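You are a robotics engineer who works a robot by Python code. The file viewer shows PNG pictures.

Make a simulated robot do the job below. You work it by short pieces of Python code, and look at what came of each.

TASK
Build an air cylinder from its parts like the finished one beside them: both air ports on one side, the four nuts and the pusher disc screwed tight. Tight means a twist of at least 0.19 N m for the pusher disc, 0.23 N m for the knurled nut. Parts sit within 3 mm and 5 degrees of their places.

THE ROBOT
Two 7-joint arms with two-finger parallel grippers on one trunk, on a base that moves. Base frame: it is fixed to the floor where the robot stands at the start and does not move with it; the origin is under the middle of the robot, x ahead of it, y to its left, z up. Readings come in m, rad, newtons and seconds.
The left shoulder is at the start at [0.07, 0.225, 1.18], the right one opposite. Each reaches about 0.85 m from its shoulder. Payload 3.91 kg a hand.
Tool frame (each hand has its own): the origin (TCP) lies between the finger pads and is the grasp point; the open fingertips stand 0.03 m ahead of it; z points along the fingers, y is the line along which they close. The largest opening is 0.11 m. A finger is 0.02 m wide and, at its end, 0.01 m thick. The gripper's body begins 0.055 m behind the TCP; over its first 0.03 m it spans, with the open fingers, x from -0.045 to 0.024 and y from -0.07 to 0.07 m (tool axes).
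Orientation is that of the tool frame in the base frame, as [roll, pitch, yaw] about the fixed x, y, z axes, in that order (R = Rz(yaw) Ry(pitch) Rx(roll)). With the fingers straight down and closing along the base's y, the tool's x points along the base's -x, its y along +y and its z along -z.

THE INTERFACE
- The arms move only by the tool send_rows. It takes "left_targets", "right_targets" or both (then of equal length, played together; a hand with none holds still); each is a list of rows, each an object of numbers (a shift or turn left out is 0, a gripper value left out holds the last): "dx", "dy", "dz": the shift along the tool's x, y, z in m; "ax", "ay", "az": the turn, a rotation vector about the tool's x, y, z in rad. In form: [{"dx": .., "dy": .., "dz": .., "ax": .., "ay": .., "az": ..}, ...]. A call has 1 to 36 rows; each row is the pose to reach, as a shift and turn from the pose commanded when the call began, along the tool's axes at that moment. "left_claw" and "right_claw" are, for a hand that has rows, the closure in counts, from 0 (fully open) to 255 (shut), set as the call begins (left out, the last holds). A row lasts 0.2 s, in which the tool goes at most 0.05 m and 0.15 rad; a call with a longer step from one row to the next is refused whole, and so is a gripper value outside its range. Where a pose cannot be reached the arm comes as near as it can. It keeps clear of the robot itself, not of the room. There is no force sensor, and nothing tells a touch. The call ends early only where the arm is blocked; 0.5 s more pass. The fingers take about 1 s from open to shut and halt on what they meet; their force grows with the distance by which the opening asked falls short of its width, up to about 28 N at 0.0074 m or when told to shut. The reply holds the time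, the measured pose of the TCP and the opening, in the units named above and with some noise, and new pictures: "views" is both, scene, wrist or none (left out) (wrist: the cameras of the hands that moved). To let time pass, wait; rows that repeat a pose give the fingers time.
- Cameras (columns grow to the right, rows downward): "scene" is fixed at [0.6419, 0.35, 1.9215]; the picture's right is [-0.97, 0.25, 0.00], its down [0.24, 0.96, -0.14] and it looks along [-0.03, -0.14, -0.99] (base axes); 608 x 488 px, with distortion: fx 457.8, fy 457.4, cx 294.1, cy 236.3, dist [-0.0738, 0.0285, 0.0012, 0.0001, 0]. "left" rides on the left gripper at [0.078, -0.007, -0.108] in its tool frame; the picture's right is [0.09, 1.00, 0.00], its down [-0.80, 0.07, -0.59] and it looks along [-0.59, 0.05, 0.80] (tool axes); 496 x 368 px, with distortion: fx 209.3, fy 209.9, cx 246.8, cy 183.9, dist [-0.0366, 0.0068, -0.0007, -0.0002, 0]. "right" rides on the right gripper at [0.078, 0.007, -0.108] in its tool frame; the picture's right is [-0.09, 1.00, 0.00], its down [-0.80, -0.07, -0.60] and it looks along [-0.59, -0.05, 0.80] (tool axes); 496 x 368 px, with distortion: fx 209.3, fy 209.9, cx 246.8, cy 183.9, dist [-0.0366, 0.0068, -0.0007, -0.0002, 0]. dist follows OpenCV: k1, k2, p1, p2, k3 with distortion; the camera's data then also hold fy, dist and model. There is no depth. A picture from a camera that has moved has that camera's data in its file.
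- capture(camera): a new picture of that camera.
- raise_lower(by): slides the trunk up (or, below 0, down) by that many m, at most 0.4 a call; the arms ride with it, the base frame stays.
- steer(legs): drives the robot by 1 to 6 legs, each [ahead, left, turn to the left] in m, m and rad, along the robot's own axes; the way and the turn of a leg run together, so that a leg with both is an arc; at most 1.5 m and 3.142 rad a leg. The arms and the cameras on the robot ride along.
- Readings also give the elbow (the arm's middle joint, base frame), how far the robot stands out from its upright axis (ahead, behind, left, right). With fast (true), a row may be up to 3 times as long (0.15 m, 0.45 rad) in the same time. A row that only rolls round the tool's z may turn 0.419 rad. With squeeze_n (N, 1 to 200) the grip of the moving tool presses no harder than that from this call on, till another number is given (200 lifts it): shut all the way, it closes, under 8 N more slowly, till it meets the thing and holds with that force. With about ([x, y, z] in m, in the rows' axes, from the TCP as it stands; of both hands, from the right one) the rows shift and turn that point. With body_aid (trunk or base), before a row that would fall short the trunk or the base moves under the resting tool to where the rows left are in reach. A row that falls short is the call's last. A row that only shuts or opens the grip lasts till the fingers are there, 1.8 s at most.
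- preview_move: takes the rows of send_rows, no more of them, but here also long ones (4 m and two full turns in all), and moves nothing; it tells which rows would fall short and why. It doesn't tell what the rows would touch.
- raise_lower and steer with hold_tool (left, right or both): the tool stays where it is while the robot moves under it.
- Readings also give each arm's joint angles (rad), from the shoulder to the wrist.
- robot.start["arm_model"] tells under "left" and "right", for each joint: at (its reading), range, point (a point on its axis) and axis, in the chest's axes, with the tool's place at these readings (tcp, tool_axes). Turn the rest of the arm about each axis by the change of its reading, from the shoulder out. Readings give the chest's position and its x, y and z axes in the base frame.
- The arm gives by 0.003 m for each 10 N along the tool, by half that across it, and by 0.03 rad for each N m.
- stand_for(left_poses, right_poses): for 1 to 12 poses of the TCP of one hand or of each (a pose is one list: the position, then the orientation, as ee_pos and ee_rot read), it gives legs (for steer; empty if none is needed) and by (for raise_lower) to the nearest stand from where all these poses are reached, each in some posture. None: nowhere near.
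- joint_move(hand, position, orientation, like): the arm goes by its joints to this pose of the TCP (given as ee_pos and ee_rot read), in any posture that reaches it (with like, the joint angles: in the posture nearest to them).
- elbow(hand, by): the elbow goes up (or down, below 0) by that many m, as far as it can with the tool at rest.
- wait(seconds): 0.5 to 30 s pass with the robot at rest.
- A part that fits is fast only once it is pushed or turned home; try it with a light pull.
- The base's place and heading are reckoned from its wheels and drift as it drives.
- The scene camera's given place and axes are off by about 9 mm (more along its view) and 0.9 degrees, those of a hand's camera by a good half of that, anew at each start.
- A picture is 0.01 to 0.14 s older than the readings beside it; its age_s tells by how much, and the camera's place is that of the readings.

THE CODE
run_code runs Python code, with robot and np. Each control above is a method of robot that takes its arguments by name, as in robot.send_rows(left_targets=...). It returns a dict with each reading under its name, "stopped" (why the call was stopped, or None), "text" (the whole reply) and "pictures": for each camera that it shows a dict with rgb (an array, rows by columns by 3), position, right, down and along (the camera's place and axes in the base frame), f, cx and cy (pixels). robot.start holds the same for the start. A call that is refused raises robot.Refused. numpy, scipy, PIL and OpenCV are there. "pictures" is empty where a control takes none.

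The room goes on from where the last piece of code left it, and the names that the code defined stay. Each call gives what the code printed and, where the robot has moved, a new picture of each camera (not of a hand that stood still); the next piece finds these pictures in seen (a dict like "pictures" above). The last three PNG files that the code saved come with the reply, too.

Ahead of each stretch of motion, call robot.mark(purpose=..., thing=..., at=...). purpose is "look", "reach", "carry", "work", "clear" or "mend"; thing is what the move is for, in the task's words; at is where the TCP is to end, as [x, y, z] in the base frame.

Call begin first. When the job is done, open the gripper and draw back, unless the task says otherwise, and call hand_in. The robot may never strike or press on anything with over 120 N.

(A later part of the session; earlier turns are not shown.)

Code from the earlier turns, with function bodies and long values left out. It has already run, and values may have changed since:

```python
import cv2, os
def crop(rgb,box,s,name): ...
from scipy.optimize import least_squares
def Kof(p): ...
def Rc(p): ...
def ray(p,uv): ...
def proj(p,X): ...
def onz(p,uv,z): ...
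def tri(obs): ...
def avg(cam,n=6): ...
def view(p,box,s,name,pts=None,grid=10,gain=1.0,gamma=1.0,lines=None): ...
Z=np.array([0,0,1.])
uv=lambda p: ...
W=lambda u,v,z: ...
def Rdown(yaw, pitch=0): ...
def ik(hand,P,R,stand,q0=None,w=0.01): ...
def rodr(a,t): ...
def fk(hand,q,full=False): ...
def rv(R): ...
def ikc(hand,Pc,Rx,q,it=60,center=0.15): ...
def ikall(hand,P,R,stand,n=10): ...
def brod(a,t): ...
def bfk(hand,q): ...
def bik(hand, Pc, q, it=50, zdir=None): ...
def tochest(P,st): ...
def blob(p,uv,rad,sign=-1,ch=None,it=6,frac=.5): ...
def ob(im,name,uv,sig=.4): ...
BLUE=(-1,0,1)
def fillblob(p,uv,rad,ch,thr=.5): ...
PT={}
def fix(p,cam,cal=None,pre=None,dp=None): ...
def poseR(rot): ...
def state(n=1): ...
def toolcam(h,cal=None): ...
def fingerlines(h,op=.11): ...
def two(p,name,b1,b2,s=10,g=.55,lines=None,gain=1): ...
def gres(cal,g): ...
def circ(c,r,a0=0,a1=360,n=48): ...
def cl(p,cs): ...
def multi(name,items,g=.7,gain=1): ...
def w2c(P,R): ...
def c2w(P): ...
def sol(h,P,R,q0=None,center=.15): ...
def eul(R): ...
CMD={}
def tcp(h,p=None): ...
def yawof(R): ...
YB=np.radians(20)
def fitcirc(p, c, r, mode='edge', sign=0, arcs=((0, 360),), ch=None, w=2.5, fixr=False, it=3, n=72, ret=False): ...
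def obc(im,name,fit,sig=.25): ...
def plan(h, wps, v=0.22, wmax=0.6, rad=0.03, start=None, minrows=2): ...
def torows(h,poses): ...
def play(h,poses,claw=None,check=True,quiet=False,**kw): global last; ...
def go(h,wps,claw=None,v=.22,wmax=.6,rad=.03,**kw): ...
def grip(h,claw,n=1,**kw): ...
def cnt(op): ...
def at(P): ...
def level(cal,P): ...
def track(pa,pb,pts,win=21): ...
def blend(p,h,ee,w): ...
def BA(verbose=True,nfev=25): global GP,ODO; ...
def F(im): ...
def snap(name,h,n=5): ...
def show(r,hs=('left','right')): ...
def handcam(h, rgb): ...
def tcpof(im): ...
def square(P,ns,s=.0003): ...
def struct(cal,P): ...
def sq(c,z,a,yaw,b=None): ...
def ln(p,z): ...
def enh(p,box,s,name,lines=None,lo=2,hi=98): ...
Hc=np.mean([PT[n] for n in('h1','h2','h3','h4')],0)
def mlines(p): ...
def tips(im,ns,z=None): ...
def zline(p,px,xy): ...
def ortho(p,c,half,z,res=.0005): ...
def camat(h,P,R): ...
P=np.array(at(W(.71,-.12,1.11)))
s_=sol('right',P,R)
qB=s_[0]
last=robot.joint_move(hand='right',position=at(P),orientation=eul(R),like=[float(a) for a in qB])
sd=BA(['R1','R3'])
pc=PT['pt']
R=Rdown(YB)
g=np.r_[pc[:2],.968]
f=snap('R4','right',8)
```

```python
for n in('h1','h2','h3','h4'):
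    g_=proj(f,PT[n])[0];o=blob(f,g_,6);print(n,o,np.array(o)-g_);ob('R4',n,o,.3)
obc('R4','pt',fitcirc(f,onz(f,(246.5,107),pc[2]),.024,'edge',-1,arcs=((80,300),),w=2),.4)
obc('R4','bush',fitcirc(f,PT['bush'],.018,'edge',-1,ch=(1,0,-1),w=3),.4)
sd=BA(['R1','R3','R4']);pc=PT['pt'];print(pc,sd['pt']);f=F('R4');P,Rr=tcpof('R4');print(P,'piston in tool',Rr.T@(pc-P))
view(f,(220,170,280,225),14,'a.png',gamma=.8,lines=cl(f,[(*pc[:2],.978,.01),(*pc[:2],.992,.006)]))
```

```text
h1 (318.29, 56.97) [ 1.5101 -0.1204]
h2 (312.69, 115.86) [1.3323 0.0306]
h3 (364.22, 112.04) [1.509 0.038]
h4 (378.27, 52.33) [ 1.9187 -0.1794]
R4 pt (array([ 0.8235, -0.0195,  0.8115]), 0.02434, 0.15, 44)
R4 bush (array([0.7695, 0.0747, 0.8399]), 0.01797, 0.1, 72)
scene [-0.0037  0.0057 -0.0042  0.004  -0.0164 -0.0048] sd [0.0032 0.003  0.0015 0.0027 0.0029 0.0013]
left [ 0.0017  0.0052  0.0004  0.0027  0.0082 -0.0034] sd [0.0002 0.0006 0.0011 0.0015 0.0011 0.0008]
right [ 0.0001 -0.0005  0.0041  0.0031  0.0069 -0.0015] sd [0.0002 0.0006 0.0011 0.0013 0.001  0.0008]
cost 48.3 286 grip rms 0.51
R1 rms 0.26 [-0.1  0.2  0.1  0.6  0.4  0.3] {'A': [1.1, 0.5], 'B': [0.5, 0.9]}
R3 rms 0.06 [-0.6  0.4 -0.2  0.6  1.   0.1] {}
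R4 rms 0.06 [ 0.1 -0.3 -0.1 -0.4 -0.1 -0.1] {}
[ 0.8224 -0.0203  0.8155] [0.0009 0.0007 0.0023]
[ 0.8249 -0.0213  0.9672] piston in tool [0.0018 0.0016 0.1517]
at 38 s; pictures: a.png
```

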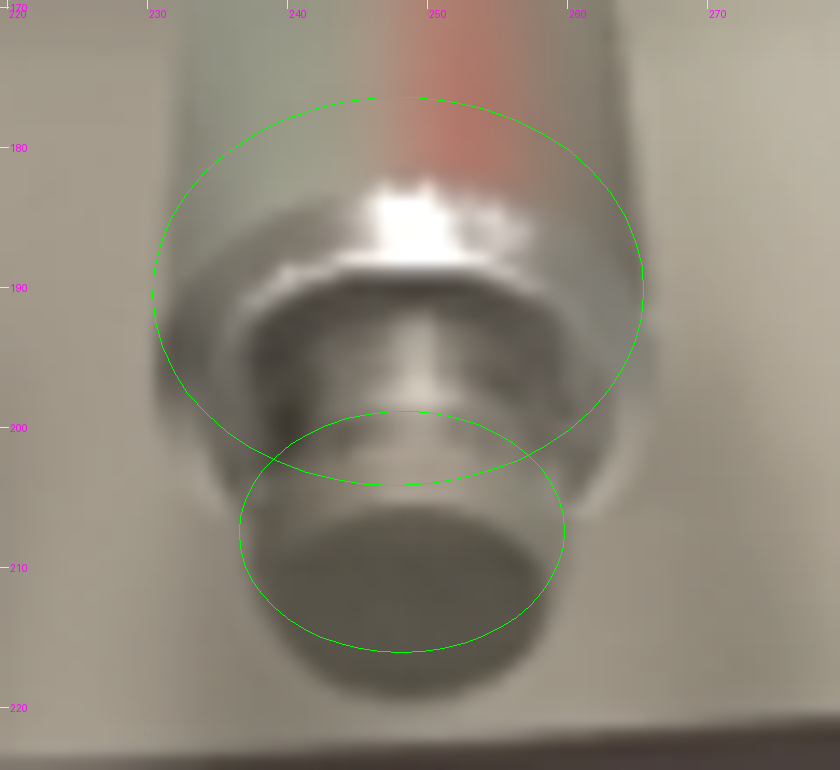

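```python
p0,R=CMD['right'];g=p0+[-.0023,.0011,0]
robot.mark(purpose='reach',thing='piston',at=at(g))
play('right',[(g,R)],quiet=True,check=False);grip('right',255)
f=snap('R5','right',8);hc=handcam('right',f)
zp=pc[2]-.9672
def pist(hc):
    a=fitcirc(hc,[0,0,zp],.0243,'edge',-1,arcs=((60,300),),w=2.5,fixr=True);b_=fitcirc(hc,onz(hc,(245,213),.029),.0055,'edge',1,w=4);return a,b_
print(pist(hc));a,b_=pist(hc)
view(hc,(200,70,290,225),7,'a.png',gamma=.8,lines=cl(hc,[(*a[0],a[1]),(*b_[0],b_[1]),(0,0,.018,.01)]))
```

```text
t 40.6 stopped None chest [0.0912, 0.219, 1.3269]
right tcp [ 0.8227 -0.0208  0.9678] yaw 19.79 open 0.0196 q [1.614, 0.904, -2.196, 0.763, -1.154, 0.435, 1.674]
   err mm [ 1.02  0.39 -0.17] rot mrad [-1.9  2.5 -3.6]
((array([ 0.0013, -0.0003, -0.1517]), 0.0243, 0.15, 47), (array([-0.0003, -0.    ,  0.029 ]), 0.00484, 0.1, 51))
at 41 s; pictures: scene, right, a.png
```

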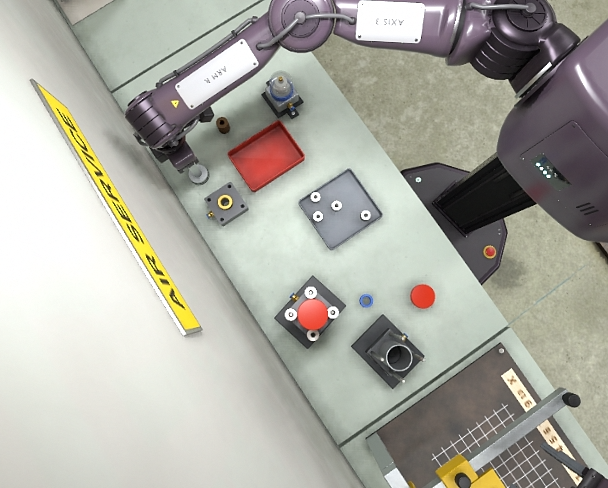

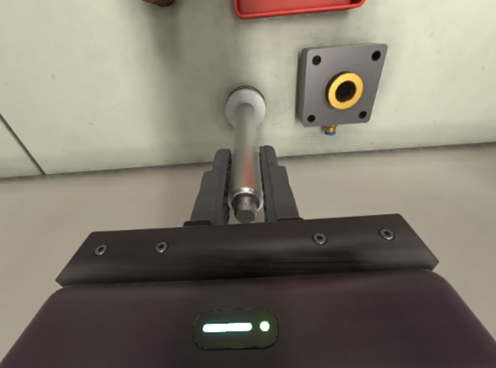

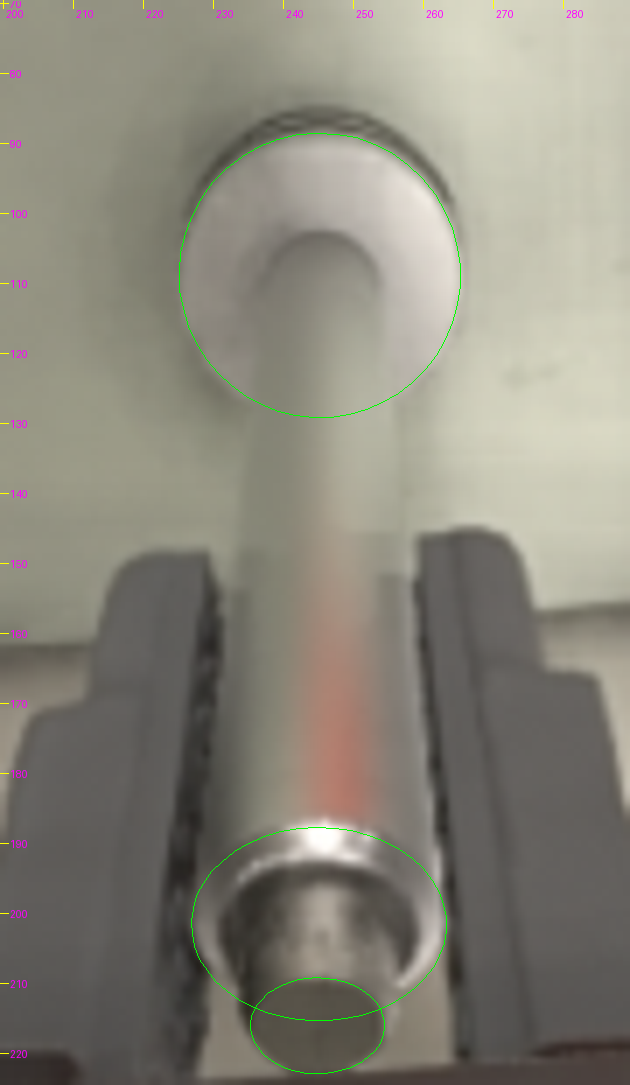

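```python
Ac=np.mean([PT[n] for n in'ABCD'],0);p0,R=CMD['right'];Y2=np.radians(60);R2_=Rdown(Y2)
off=rodr(Z,Y2)@np.array([.0013,-.0003,0]);tgt=np.r_[Ac[:2]-off[:2]-[.0007,.0005],1.117]
robot.mark(purpose='carry',thing='piston',at=at(tgt))
go('right',[(np.r_[p0[:2],1.04],R),(W(.69,-.10,1.085),Rdown(np.radians(30))),(W(.58,.06,1.15),Rdown(np.radians(45))),(W(.58,.2,1.175),Rdown(np.radians(55))),(np.r_[tgt[:2],1.175],R2_),(tgt,R2_)],v=.2,rad=.025)
f=snap('R6','right',8);hc=handcam('right',f);print(pist(hc))
view(f,(180,40,320,180),8,'a.png',gamma=.8,pts=proj(f,[PT[n] for n in('A','B','C','D','c1','c2','c3','c4')]),lines=cl(f,[(*Ac[:2],.939,.0275),(*Ac[:2],.939,.025)]))
```

```text
t 46.3 stopped None chest [0.0914, 0.2218, 1.3278]
right tcp [0.4736 0.5131 1.116 ] yaw 59.69 open 0.0196 q [2.053, -0.086, -2.023, 1.398, -1.164, 0.548, 2.52]
   err mm [ 0.38  0.17 -0.95] rot mrad [-0.5 -3.  -5.4]
((array([ 0.0021,  0.0002, -0.1517]), 0.0243, 0.15, 47), (array([-0.0021,  0.0001,  0.029 ]), 0.00571, 0.3, 46))
at 46 s; pictures: scene, right, a.png
```

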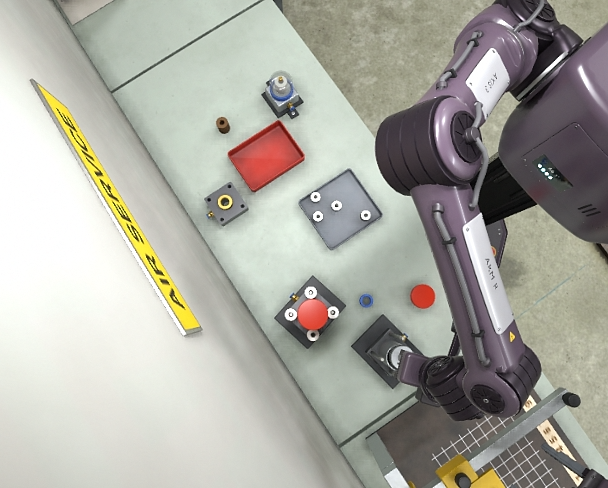

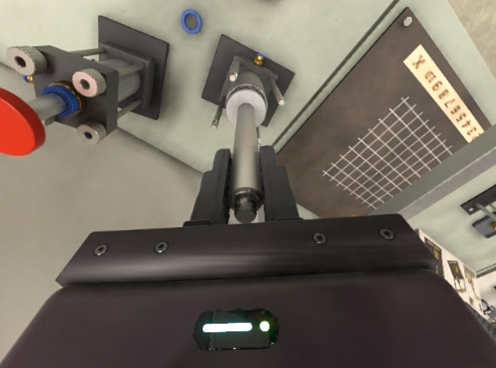

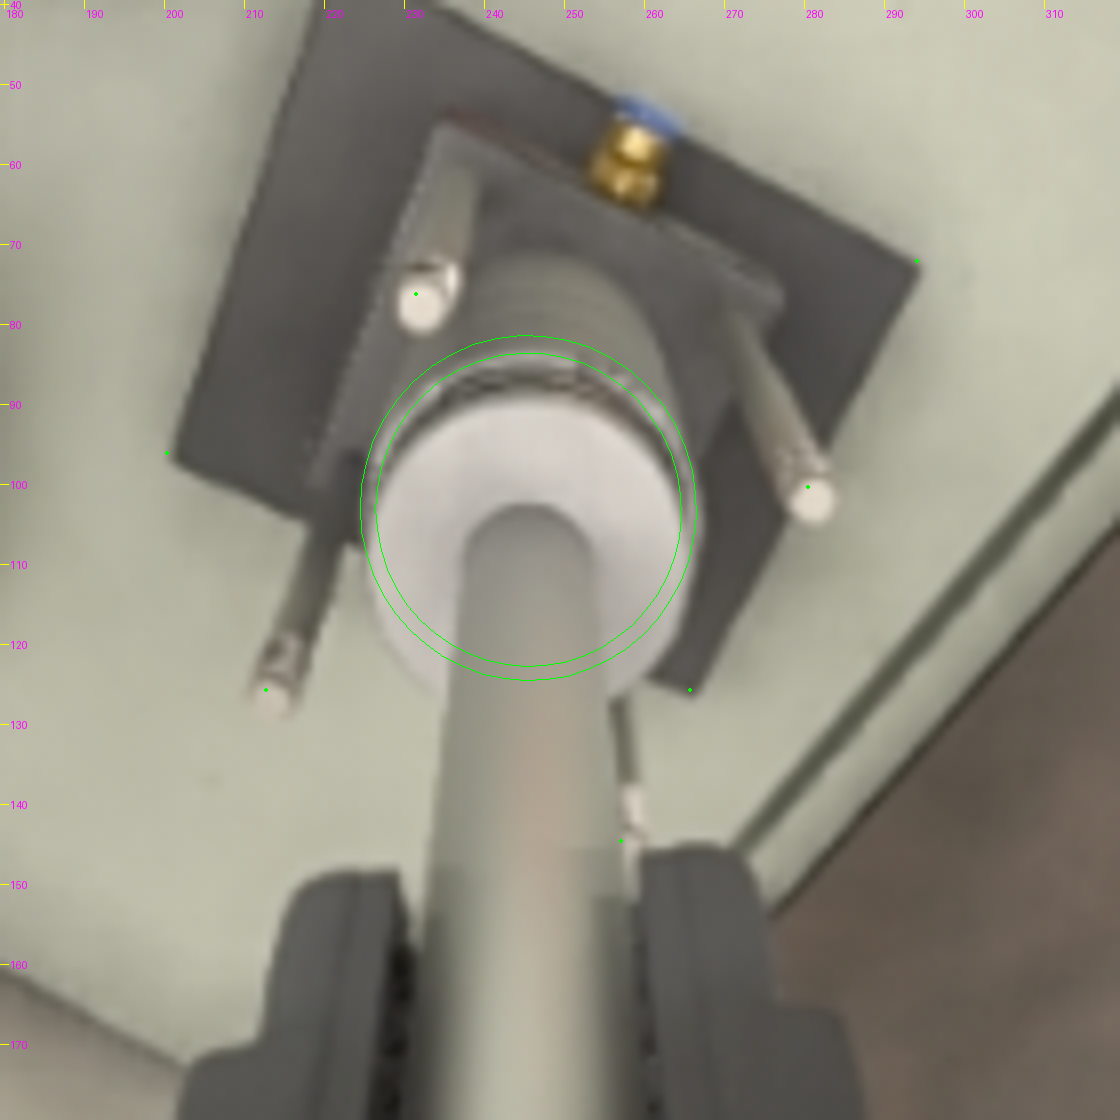

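```python
def px(box,s,x,y): return (x/s+box[0]-.5,y/s+box[1]-.5)
B_=(180,40)
for n,a in dict(A=(420,306),D=(812,500),B=(271,699)).items(): ob('R6',n,px(B_,8,*a),.35)
for n,a in dict(c2=(922,266),c3=(169,460),c4=(694,697)).items(): ob('R6',n,px(B_,8,*a),.6)
ob('R6','ring',fillblob(f,proj(f,PT['ring'])[0],17,BLUE),.4)
for n in('m1','m2','m3'):
    g_=proj(f,PT[n])[0];o=blob(f,g_,6.5);print(n,o,np.array(o)-g_);ob('R6',n,o,.4)
sd=BA(['R3','R4','R6']);Ac=np.mean([PT[n] for n in'ABCD'],0);print(Ac,PT['boss'])
f=F('R6');P,Rr=tcpof('R6');hc=handcam('right',f);a,_=pist(hc);head=P+Rr@(a[0]*[-1,1,-1]);print(P,Rr[:,2],a,'head',head,(head-Ac)*1000)
print('rim',fitcirc(f,[*Ac[:2],.9392],.0262,'ridge',1,arcs=((170,315),),fixr=True,w=1.5),'rod root',fitcirc(f,head,.0098,'edge',1,arcs=((165,315),),fixr=True,w=1.5))
fl=snap('L10','left',8)
multi('a.png',[(f,(215,62,277,135),11,cl(f,[(*Ac[:2],.9392,.0275),(*head[:2],head[2]-.016,.0243),(*head,.0243)])),(fl,(212,105,262,175),11,cl(fl,[(*Ac[:2],.9392,.0275),(*head[:2],head[2]-.016,.0243),(*head,.0243)]))],g=.8)
```

```text
m1 (20.21, 61.21) [2.1771 1.3432]
m2 (84.64, 83.96) [1.807  1.4445]
m3 (87.84, 134.81) [1.4596 0.9952]
scene [-0.0037  0.0062 -0.0044  0.0045 -0.0162 -0.0047] sd [0.0032 0.0028 0.0015 0.0026 0.0028 0.0012]
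left [ 0.0017  0.0053  0.0001  0.003   0.0084 -0.0032] sd [0.0002 0.0006 0.0011 0.0015 0.001  0.0008]
right [ 0.0001 -0.0004  0.0038  0.0038  0.0066 -0.0015] sd [0.0002 0.0006 0.0011 0.0013 0.001  0.0008]
cost 52.3 306 grip rms 0.52
R3 rms 0.06 [-0.5  0.4 -0.2  0.6  0.9  0.1] {}
R4 rms 0.06 [ 0.1 -0.4 -0.2 -0.5 -0.1 -0.1] {}
R6 rms 0.14 [-0.2 -1.   0.1 -0.9 -0.  -0. ] {}
[0.4748 0.5146 0.977 ] [0.4748 0.5145 0.8453]
[0.4734 0.5121 1.1161] [ 0.003  -0.0014 -1.    ] (array([ 0.0019,  0.0002, -0.1517]), 0.0243, 0.14, 47) head [0.4746 0.5135 0.9644] [ -0.1972  -1.0371 -12.6558]
rim (array([0.4754, 0.5145, 0.9392]), 0.0262, 0.13, 29) rod root (array([0.4749, 0.5134, 0.9644]), 0.0098, 0.08, 30)
at 46 s; pictures: a.png
```

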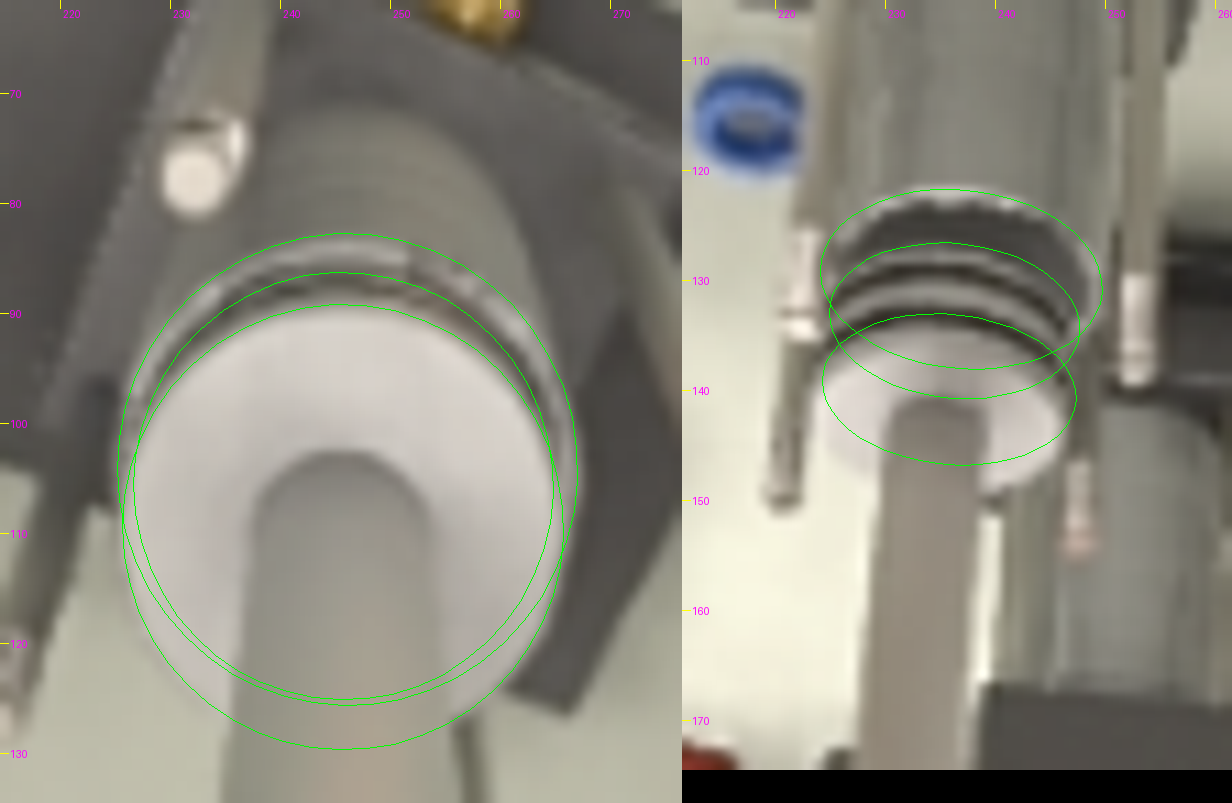

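```python
p0,R=CMD['right'];Rn=cv2.Rodrigues(np.array([-.008,.007,0]))[0]@R;d=np.array([.0017,.0022,0])
robot.mark(purpose='work',thing='piston',at=at(p0+d+[0,0,-.104]))
go('right',[(p0+d+[0,0,-.004],Rn),(p0+d+[0,0,-.019],Rn)],v=.02,rad=.002)
f=snap('R7','right',8);hc=handcam('right',f);print(pist(hc));fl=snap('L11','left',4)
multi('a.png',[(f,(205,62,287,135),9,cl(f,[(*Ac[:2],.9392,.0275)])),(fl,(212,105,262,175),9)],g=.8)
```

```text
t 48.5 stopped None chest [0.0915, 0.222, 1.3278]
right tcp [0.4763 0.5153 1.0986] yaw 60.28 open 0.0196 q [2.011, -0.101, -2.044, 1.368, -1.147, 0.536, 2.503]
   err mm [1.3  0.14 0.58] rot mrad [0.9 0.2 4.9]
((array([ 0.0017,  0.    , -0.1517]), 0.0243, 0.18, 45), (array([-0.002 ,  0.0001,  0.029 ]), 0.00573, 0.29, 47))
at 49 s; pictures: scene, right, a.png
```

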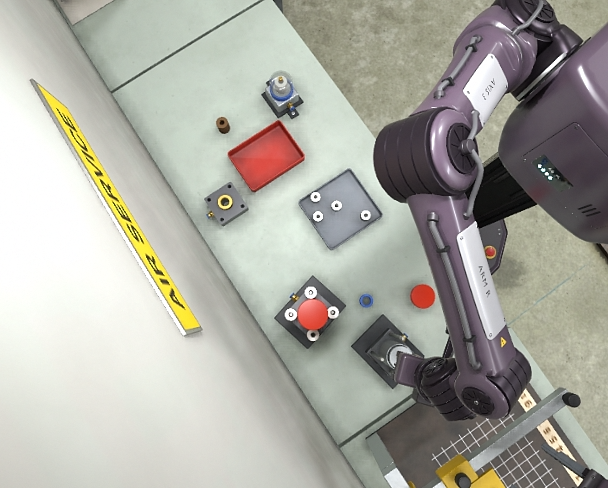

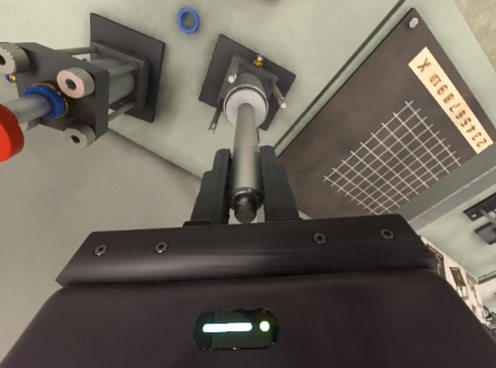

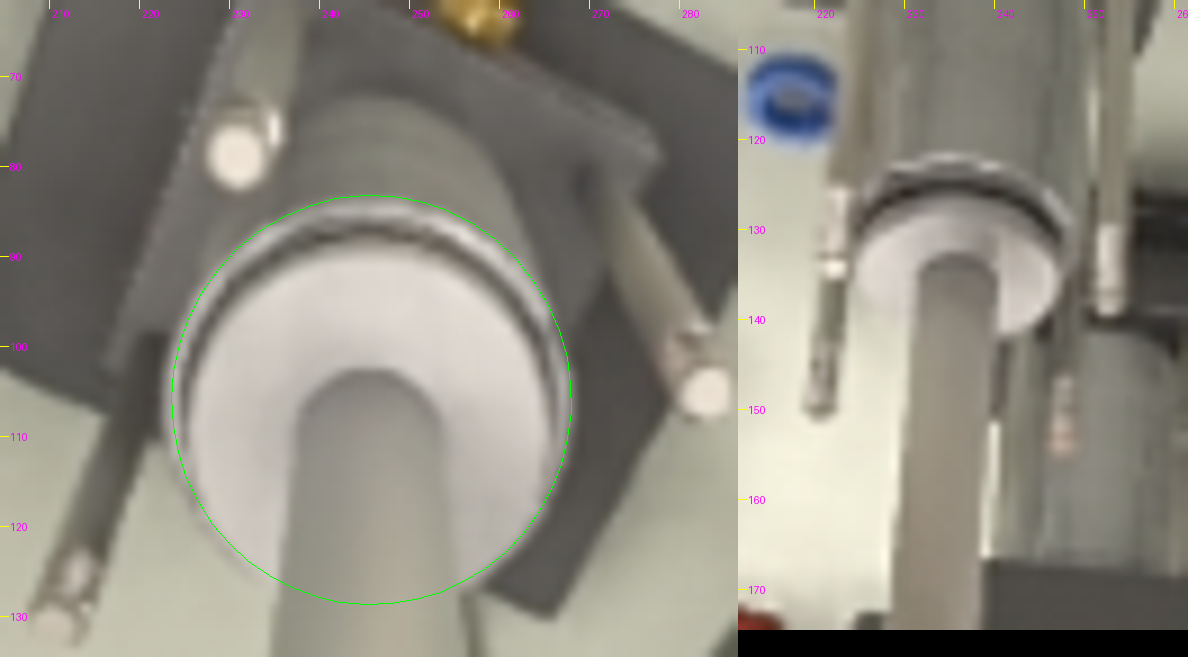

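```python
p0,R=CMD['right'];tg_=p0+[-.0008,-.0004,-.088]
robot.mark(purpose='work',thing='piston',at=at(tg_))
go('right',[(tg_,R)],v=.06)
f=snap('R8','right',8);hc=handcam('right',f);print(pist(hc));fl=snap('L12','left',4)
multi('a.png',[(f,(160,30,350,225),5,cl(f,[(*Ac[:2],.9392,.0275)])+cl(f,[(*PT[n],.003) for n in'ABCD'])),(fl,(212,105,262,185),9)],g=.8)
```

```text
t 50.8 stopped None chest [0.0894, 0.2207, 1.3289]
right tcp [0.4746 0.5148 1.0146] yaw 60.18 open 0.0196 q [1.833, -0.131, -2.11, 1.318, -1.068, 0.391, 2.503]
   err mm [0.46 0.03 4.57] rot mrad [ 3.4 -4.4  3.1]
((array([-0.0024,  0.0015, -0.1517]), 0.0243, 0.53, 17), (array([-0.002 ,  0.0001,  0.029 ]), 0.00576, 0.33, 46))
at 51 s; pictures: scene, right, a.png
```

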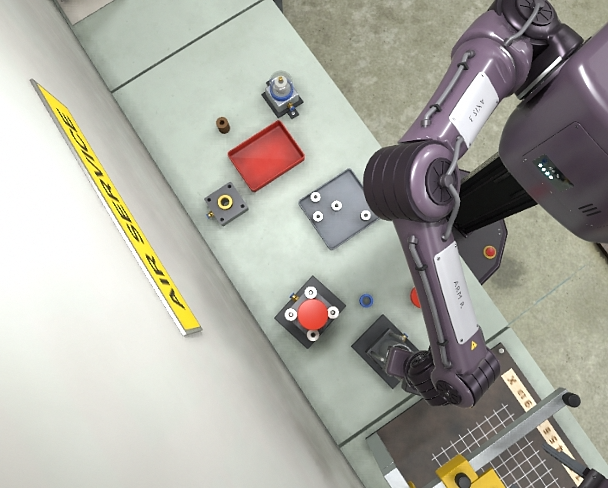

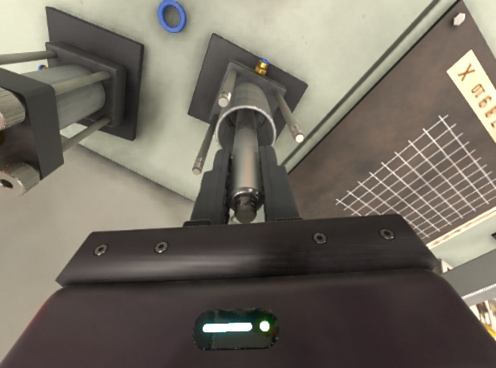

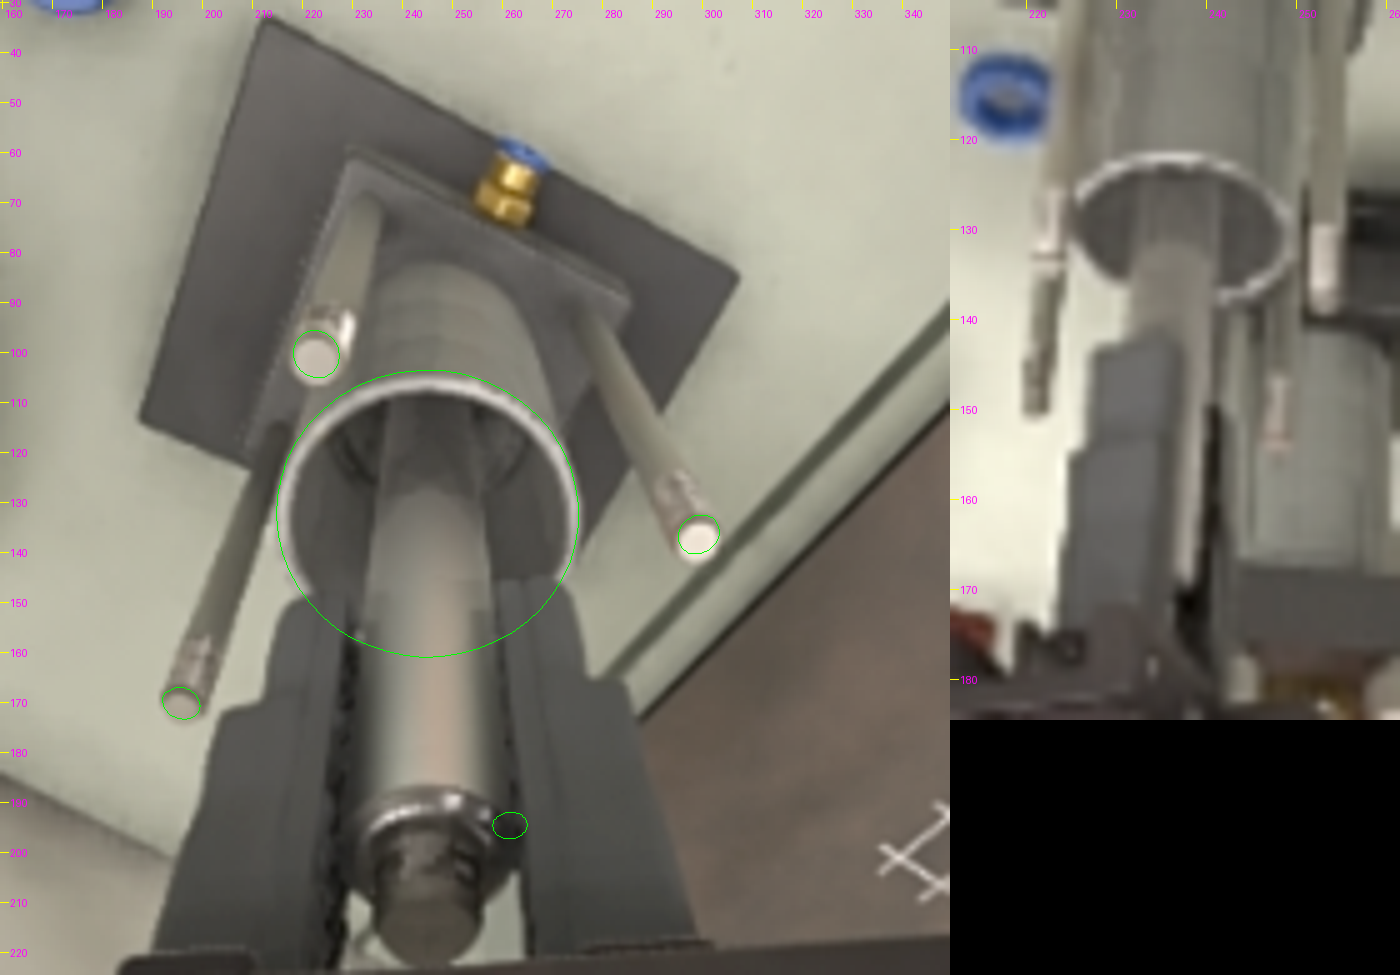

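```python
B_=(160,30)
for n,a in dict(A=(315,357),D=(697,541),B=(181,704)).items(): ob('R8',n,px(B_,5,*a),.4)
for n,a in dict(c2=(740,275),c3=(138,417),c1=(262,17)).items(): ob('R8',n,px(B_,5,*a),.7)
sd=BA(['R6','R8']);Ac=np.mean([PT[n] for n in'ABCD'],0);print(Ac,tcpof('R8')[0])
Hc=np.mean([PT[n] for n in('h1','h2','h3','h4')],0);YH=np.arctan2(*(PT['h2']-PT['h1']+PT['h3']-PT['h4'])[[1,0]]);YA=np.arctan2(*(PT['B']-PT['A']+PT['C']-PT['D'])[[1,0]]);print(Hc,np.degrees([YH,YA]))
p0,R=CMD['right'];p1=p0+[0,0,.005];g=np.r_[Hc[:2]-[.0008,.0003],.850];RH=Rdown(YH)
robot.mark(purpose='clear',thing='piston',at=at(np.r_[p0[:2],1.10]))
play('right',[(p1,R)],quiet=True,check=False)
R=Rdown(Y2)
play('right',[(p1,R)]*2+plan('right',[(np.r_[p1[:2],1.105],R)],v=.15,start=(p1,R))[:-1],claw=cnt(.10),quiet=True)
robot.mark(purpose='reach',thing='end cap',at=at(g))
go('right',[(W(.59,.22,1.125),Rdown(np.radians(52))),(W(.60,.0,1.06),Rdown(np.radians(35))),(np.r_[g[:2],.93],RH),(g,RH)],v=.22,rad=.04)
f=snap('R9','right',8)
view(f,(150,70,340,225),6,'a.png',gamma=.9,pts=proj(f,[PT[n] for n in('h1','h2','h3','h4')]),lines=[proj(f,sq(Hc,Hc[2],.039,YH))])
```

```text
scene [-0.0037  0.0062 -0.0044  0.0045 -0.0162 -0.0045] sd [0.0031 0.0028 0.0015 0.0026 0.0028 0.0012]
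left [ 0.0017  0.0053  0.0001  0.0028  0.0083 -0.0031] sd [0.0002 0.0006 0.0011 0.0014 0.001  0.0008]
right [ 0.0001 -0.0004  0.0038  0.0038  0.0066 -0.0015] sd [0.0002 0.0006 0.0011 0.0012 0.001  0.0007]
cost 54.5 318 grip rms 0.52
R6 rms 0.13 [-0.2 -0.9  0.1 -0.9 -0.1 -0.1] {}
R8 rms 0.24 [-0.3 -0.2 -0.1 -0.2  0.2  0.2] {}
[0.4749 0.5146 0.9769] [0.4743 0.5146 1.0145]
[0.7692 0.0736 0.8298] [19.7813 30.2324]
t 57.7 stopped None chest [0.0926, 0.2187, 1.33]
right tcp [0.7687 0.0723 0.8505] yaw 19.94 open 0.0994 q [1.37, 0.82, -2.101, 0.948, -0.918, 0.251, 1.979]
   err mm [ 0.21 -1.    0.46] rot mrad [-2.3 -2.1  2.8]
at 58 s; pictures: scene, right, a.png
```

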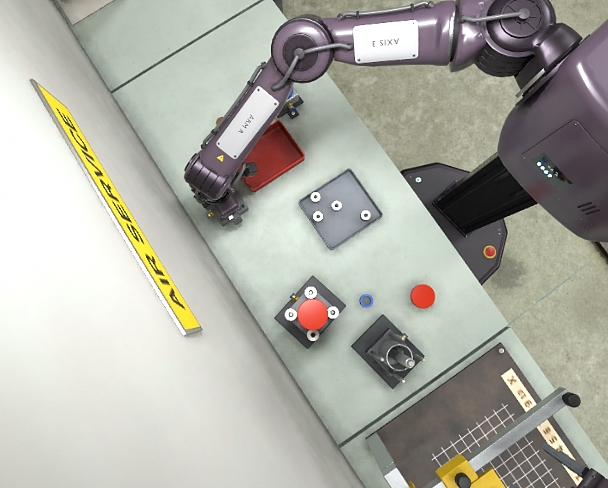

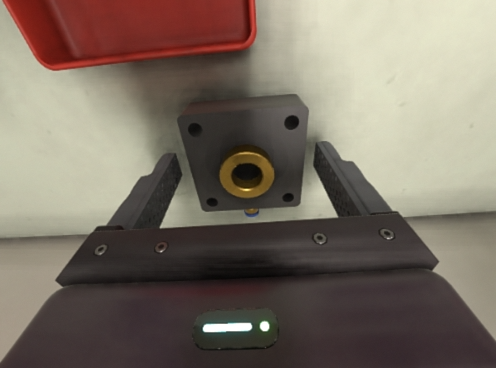

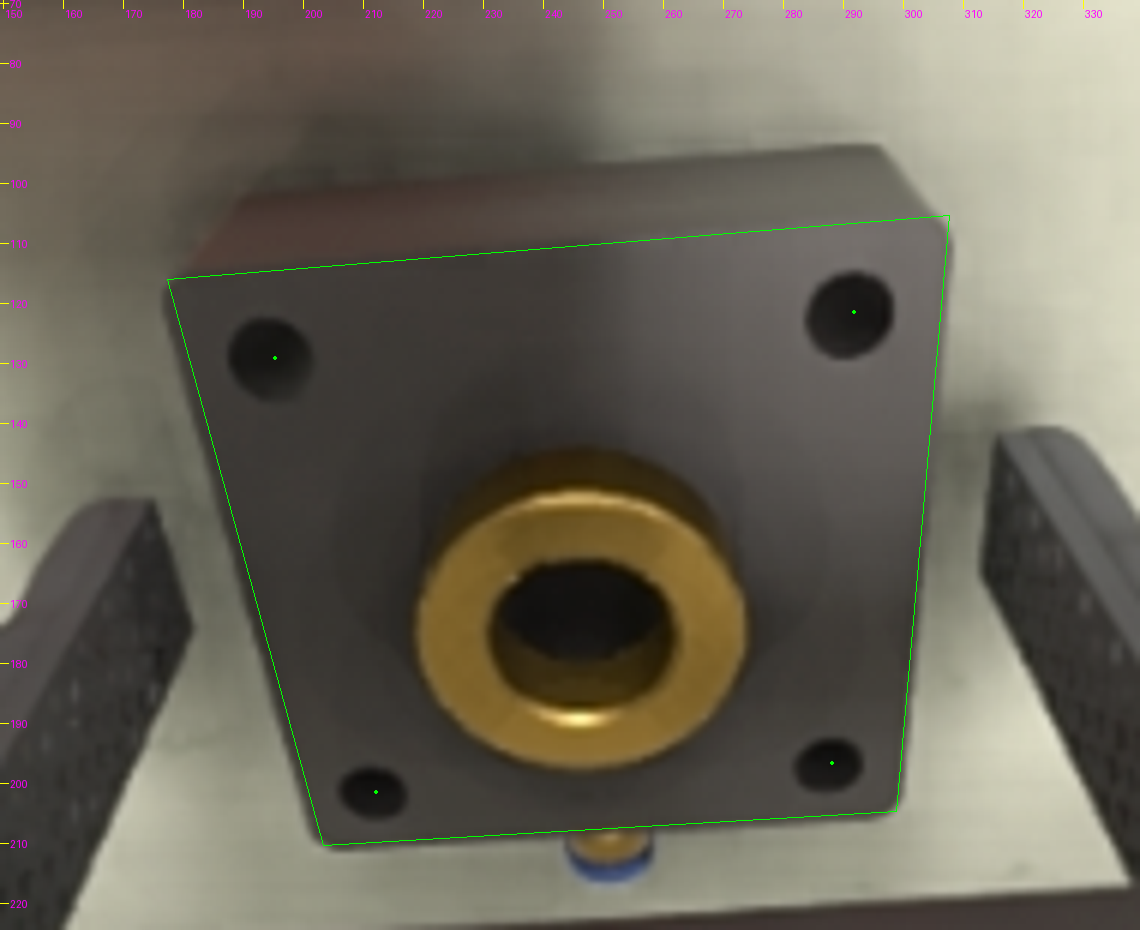

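```python
HP=[(194.3,129.3),(211.6,201.6),(287.5,197),(291,121.9)]
def holes(p,hp=HP):
    hc=handcam('right',p);out=[]
    for a in hp:
        ft=fitcirc(hc,onz(hc,a,-.0207),.0047,'edge',1,w=2);out.append(proj(hc,ft[0])[0])
    out=np.array(out);M=np.array([[-.03,-.03,0],[.03,-.03,0],[.03,.03,0],[-.03,.03,0]])
    s=least_squares(lambda x:np.r_[(proj(hc,M@cv2.Rodrigues(x[3:].copy())[0].T+x[:3])-out).ravel()/.2,x[3:5]/.01],[0,0,-.02,0,0,0])
    print('holes r',ft[1],'cap in hand',s.x,'res',abs(s.fun[:8]).max()*.2);return out,s.x
o,x=holes(f)
for n,a in zip(('h1','h2','h3','h4'),o): ob('R9',n,a,.25)
if abs(x[0])<.003 and abs(x[1])<.002 and abs(x[2]+.0205)<.0015:
    grip('right',255);f=snap('R10','right',8);o,xc=holes(f)
```

```text
holes r 0.00452 cap in hand [ 0.0013  0.0007 -0.0205  0.0033  0.0033 -0.0035] res 0.04285755104655209
t 59.0 stopped None chest [0.0926, 0.2188, 1.33]
right tcp [0.7684 0.0729 0.8511] yaw 20.0 open 0.0799 q [1.37, 0.817, -2.101, 0.944, -0.92, 0.253, 1.979]
   err mm [-0.03 -0.4   1.07] rot mrad [-3.8 -0.9  3.8]
holes r 0.0045 cap in hand [ 0.0008 -0.     -0.0208  0.0036  0.0024 -0.0029] res 0.028973162907334427
at 59 s; pictures: scene, right
```

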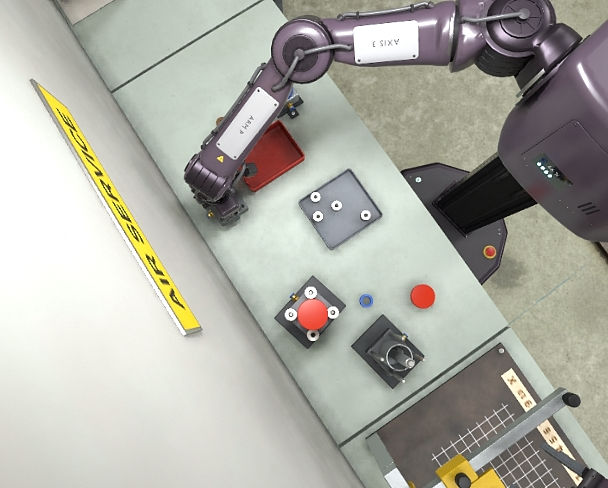

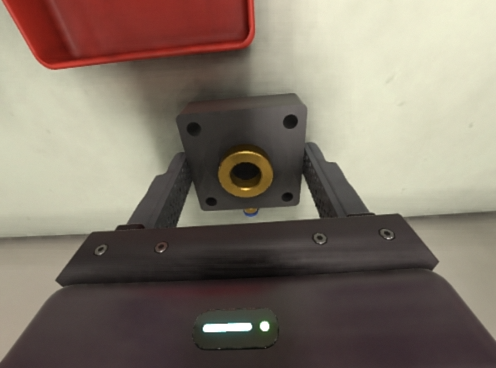

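```python
sd=BA(['R9']);Ac=np.mean([PT[n] for n in'ABCD'],0);YA=np.arctan2(*(PT['B']-PT['A']+PT['C']-PT['D'])[[1,0]])
S2=avg('scene',6);fs=fix(S2,'scene');print('rod tip px',proj(fs,[*Ac[:2],1.0436]))
view(fs,(365,325,435,395),12,'b.png',lines=cl(fs,[(*Ac[:2],1.0436,.005),(*Ac[:2],.9392,.0275)]))
p0,R=CMD['right'];YC=YA+np.pi;RC=Rdown(YC)
off=rodr(Z,YC)@np.array([xc[0],xc[1],0]);tgt=np.r_[Ac[:2]-off[:2],1.104]
robot.mark(purpose='carry',thing='end cap',at=at(tgt))
yy=lambda d:Rdown(np.radians(d))
ps=plan('right',[(np.r_[p0[:2],.91],RH),(W(.67,-.10,1.0),yy(50)),(W(.585,.06,1.10),yy(110)),(W(.58,.22,1.135),yy(170)),(np.r_[tgt[:2],1.135],RC),(tgt,RC)],v=.16,wmax=.7,rad=.025)
print(len(ps),robot.preview_move(right_targets=torows('right',ps[::2][:36]))['text'])
play('right',ps[:4],quiet=True);o,x=holes(robot.capture(camera='right')['pictures']['right'])
if last['right_opening']>.078 and abs(x[2]-xc[2])<.0015:
    play('right',ps[4:]);f=snap('R11','right',8);o,xc=holes(f)
    view(f,(150,40,340,225),6,'a.png',gamma=.9,pts=proj(f,[PT[n] for n in'ABCD']+[[*Ac[:2],1.0436]]))
```

```text
scene [-0.0036  0.006  -0.0046  0.0044 -0.0165 -0.0045] sd [0.0031 0.0028 0.0014 0.0026 0.0028 0.0012]
left [ 0.0017  0.0053  0.0001  0.0026  0.0083 -0.0031] sd [0.0002 0.0006 0.0011 0.0014 0.001  0.0008]
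right [ 0.0001 -0.0004  0.0037  0.0035  0.0064 -0.0015] sd [0.0002 0.0006 0.0011 0.0011 0.0009 0.0007]
cost 54.8 326 grip rms 0.52
R9 rms 0.02 [-0.2  0.2 -0.1  0.1  0.1  0.1] {}
rod tip px [[410.4997 363.4992]]
30 every row is in reach
holes r 0.00451 cap in hand [ 0.0008 -0.     -0.0208  0.0024  0.0014 -0.0031] res 0.032178677152870705
t 66.6 stopped None chest [0.0916, 0.2233, 1.3287]
right tcp [0.4759 0.5149 1.1043] yaw -149.75 open 0.0799 q [2.072, -0.108, -2.094, 1.401, -1.07, 0.583, -0.063]
   err mm [ 0.21 -0.09  0.32] rot mrad [1.  4.  0.4]
holes r 0.00447 cap in hand [ 0.0008 -0.     -0.0208  0.0029  0.0015 -0.0031] res 0.03608301954898252
at 67 s; pictures: scene, right, b.png, a.png
```

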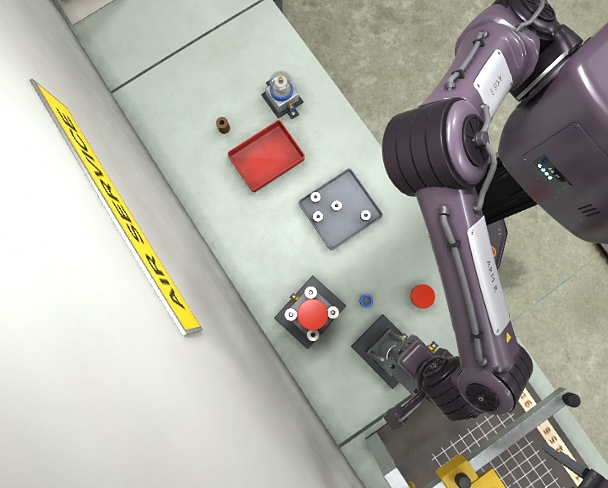

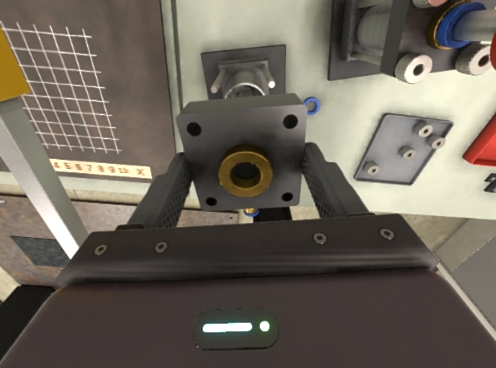

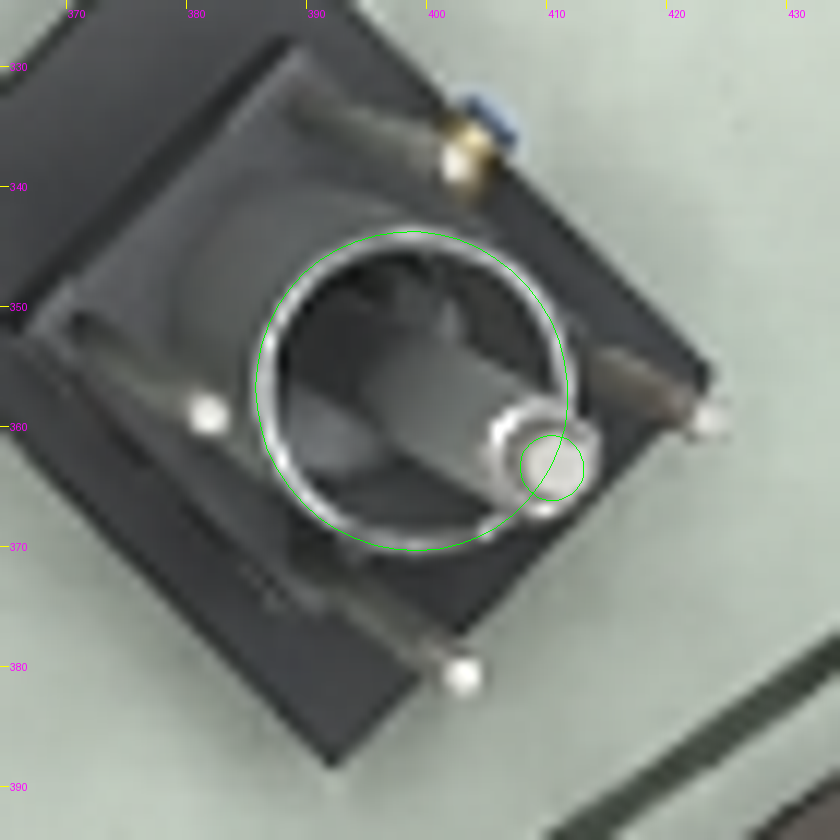

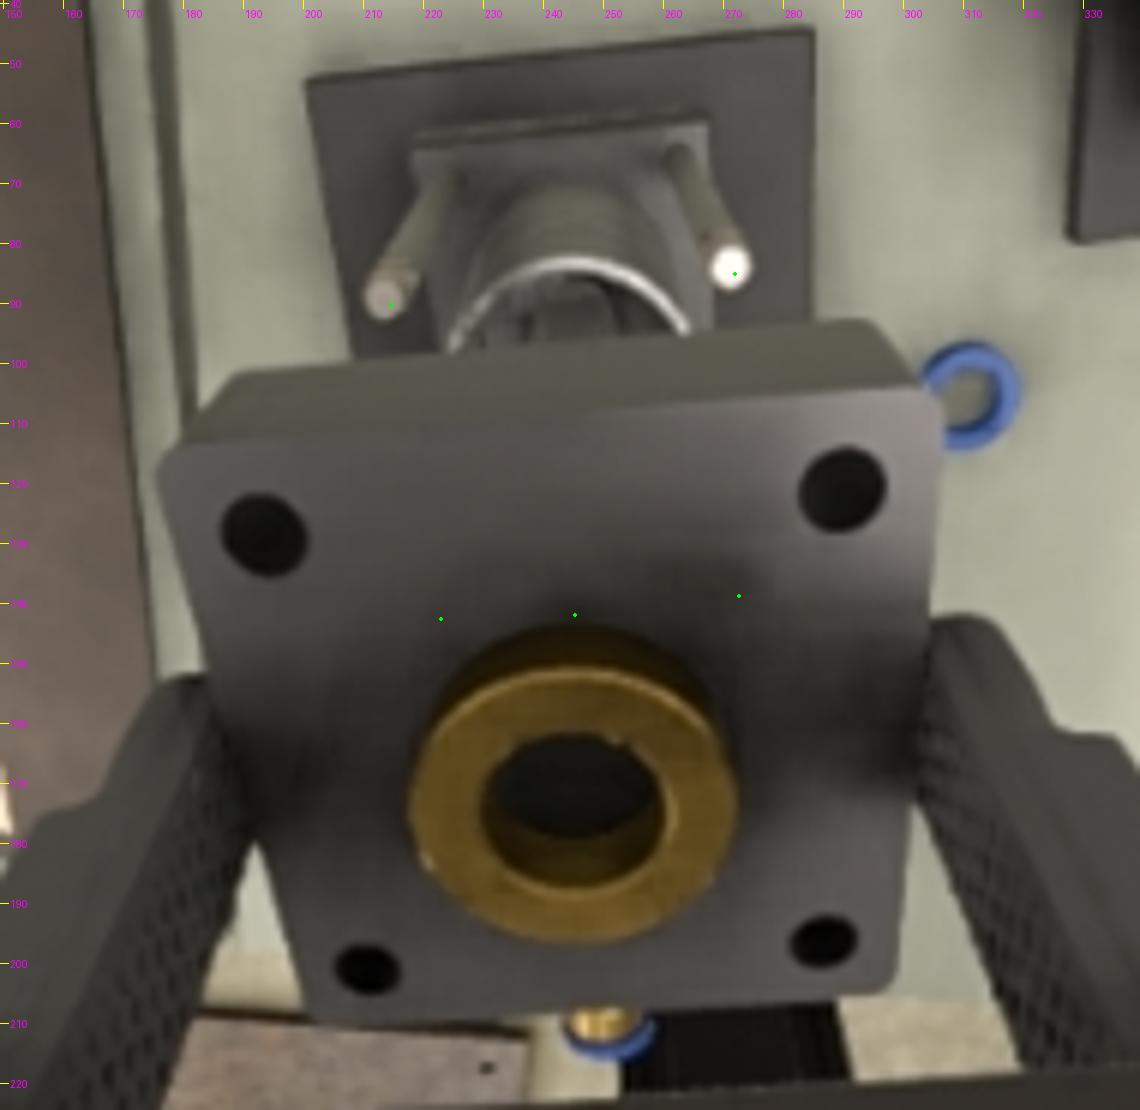

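```python
B_=(150,40)
for n,a in dict(C=(385,298),B=(730,267)).items(): ob('R11',n,px(B_,6,*a),.35)
for n,a in dict(c4=(304,79),c3=(815,31)).items(): ob('R11',n,px(B_,6,*a),.7)
for n in('n1','n2','n3','n4','m2','m1'):
    g_=proj(f,PT[n])[0];o=blob(f,g_-[.7,1],3.2 if n[0]=='n' else 6);print(n,o,np.array(o)-g_);ob('R11',n,o,.35)
sd=BA(['R6','R8','R11']);Ac=np.mean([PT[n] for n in'ABCD'],0);YA=np.arctan2(*(PT['B']-PT['A']+PT['C']-PT['D'])[[1,0]]);print(Ac,np.degrees(YA))
o,xc=holes(f)
def cappose(im,xc):
    P,Rr=tcpof(im);D=np.diag([-1.,1,-1]);Rk=Rr@D@cv2.Rodrigues(xc[3:].copy())[0];c=P+Rr@D@xc[:3];u_=c-Rk[:,2]*.03
    print('cap underside',u_,'off mm',((u_-Ac)*1000).round(2),'up',Rk[:,2],'yaw err deg',round(np.degrees(np.arctan2(-Rk[1,0],-Rk[0,0])-YA),2));return u_,Rk
u_,Rk=cappose('R11',xc)
fl=snap('L13','left',4);view(fl,(200,110,280,200),9,'a.png',gamma=.8)
```

```text
n1 (438.25, 143.28) [-0.5153 -0.2934]
n2 (425.5, 130.8) [-0.2489 -0.3404]
n3 (409.39, 154.49) [-0.4517 -0.2342]
n4 (373.44, 170.12) [-0.4379 -0.2938]
m2 (417.82, 69.5) [ 0.1731 -0.0723]
m1 (483.22, 60.39) [ 0.3425 -0.0775]
scene [-0.0028  0.0058 -0.0045  0.004  -0.0173 -0.004 ] sd [0.0028 0.0027 0.0014 0.0025 0.0025 0.0011]
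left [ 0.0017  0.0051  0.0003  0.0019  0.0083 -0.003 ] sd [0.0001 0.0006 0.0009 0.0013 0.001  0.0008]
right [ 0.0001 -0.0005  0.004   0.0029  0.0066 -0.0016] sd [0.0002 0.0006 0.0009 0.001  0.0008 0.0007]
cost 58.4 346 grip rms 0.51
R11 rms 0.13 [ 0.  -0.4 -0.3 -0.5  0.1  0.7] {}
R6 rms 0.14 [-0.2 -1.1  0.3 -1.  -0.2 -0.3] {}
R8 rms 0.24 [-0.2 -0.2 -0.  -0.2  0.1  0.2] {}
[0.4752 0.5149 0.9763] 30.30464725730764
holes r 0.00446 cap in hand [ 0.001  -0.     -0.021   0.003   0.001  -0.0029] res 0.03665709930652383
cap underside [0.475  0.5139 1.053 ] off mm [-0.28 -1.02 76.65] up [0.0017 0.0015 1.    ] yaw err deg -0.18
at 67 s; pictures: a.png
```

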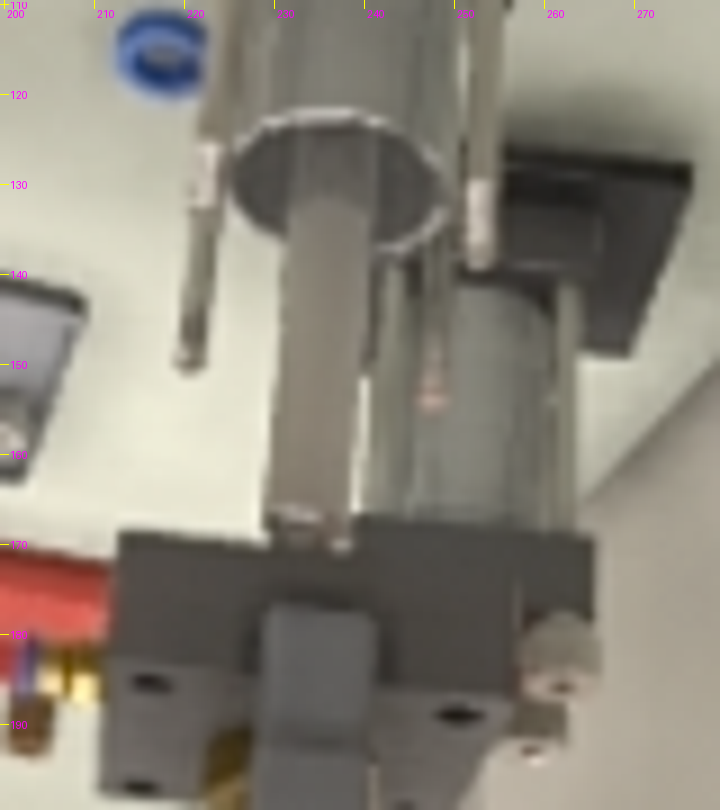

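```python
def err(h):
    q=blend(robot.capture(camera=h)['pictures'][h],h,(last[h+'_ee_pos'],last[h+'_ee_rot']),.5);return q['P']-CMD[h][0]
p0,R=CMD['right'];Rn=cv2.Rodrigues(np.array([.0015,-.0017,.003]))[0]@R;d=np.array([.0002,.001,0])
robot.mark(purpose='work',thing='end cap',at=at(p0+d+[0,0,-.114]))
go('right',[(p0+d+[0,0,-.006],Rn),(p0+d+[0,0,-.031],Rn)],v=.03,rad=.002)
if err('right')[2]<.004:
    go('right',[(p0+d+[0,0,-.070],Rn)],v=.05)
    f=snap('R12','right',8);o,xc=holes(f)
    view(f,(150,40,340,225),6,'a.png',gamma=.9,pts=proj(f,[PT[n] for n in list('ABCD')+['c3','c4']]+[[*Ac[:2],1.0436]]))
    fl=snap('L14','left',4);view(fl,(200,110,280,200),9,'b.png',gamma=.8)
```

```text
t 68.4 stopped None chest [0.0915, 0.2234, 1.3286]
right tcp [0.4759 0.5155 1.0735] yaw -149.8 open 0.0799 q [2.005, -0.124, -2.122, 1.384, -1.04, 0.532, -0.059]
   err mm [ 0.02 -0.46  0.48] rot mrad [-3.5  6.1 -3.5]
t 69.9 stopped None chest [0.0914, 0.2234, 1.3286]
right tcp [0.4757 0.5163 1.0352] yaw -149.83 open 0.0799 q [1.927, -0.141, -2.157, 1.37, -1.0, 0.459, -0.051]
   err mm [-0.16  0.34  1.19] rot mrad [-0.3 -2.2 -4.1]
holes r 0.00446 cap in hand [ 0.0009 -0.     -0.021   0.0028  0.001  -0.0029] res 0.04146585124908597
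at 70 s; pictures: scene, right, a.png, b.png
```

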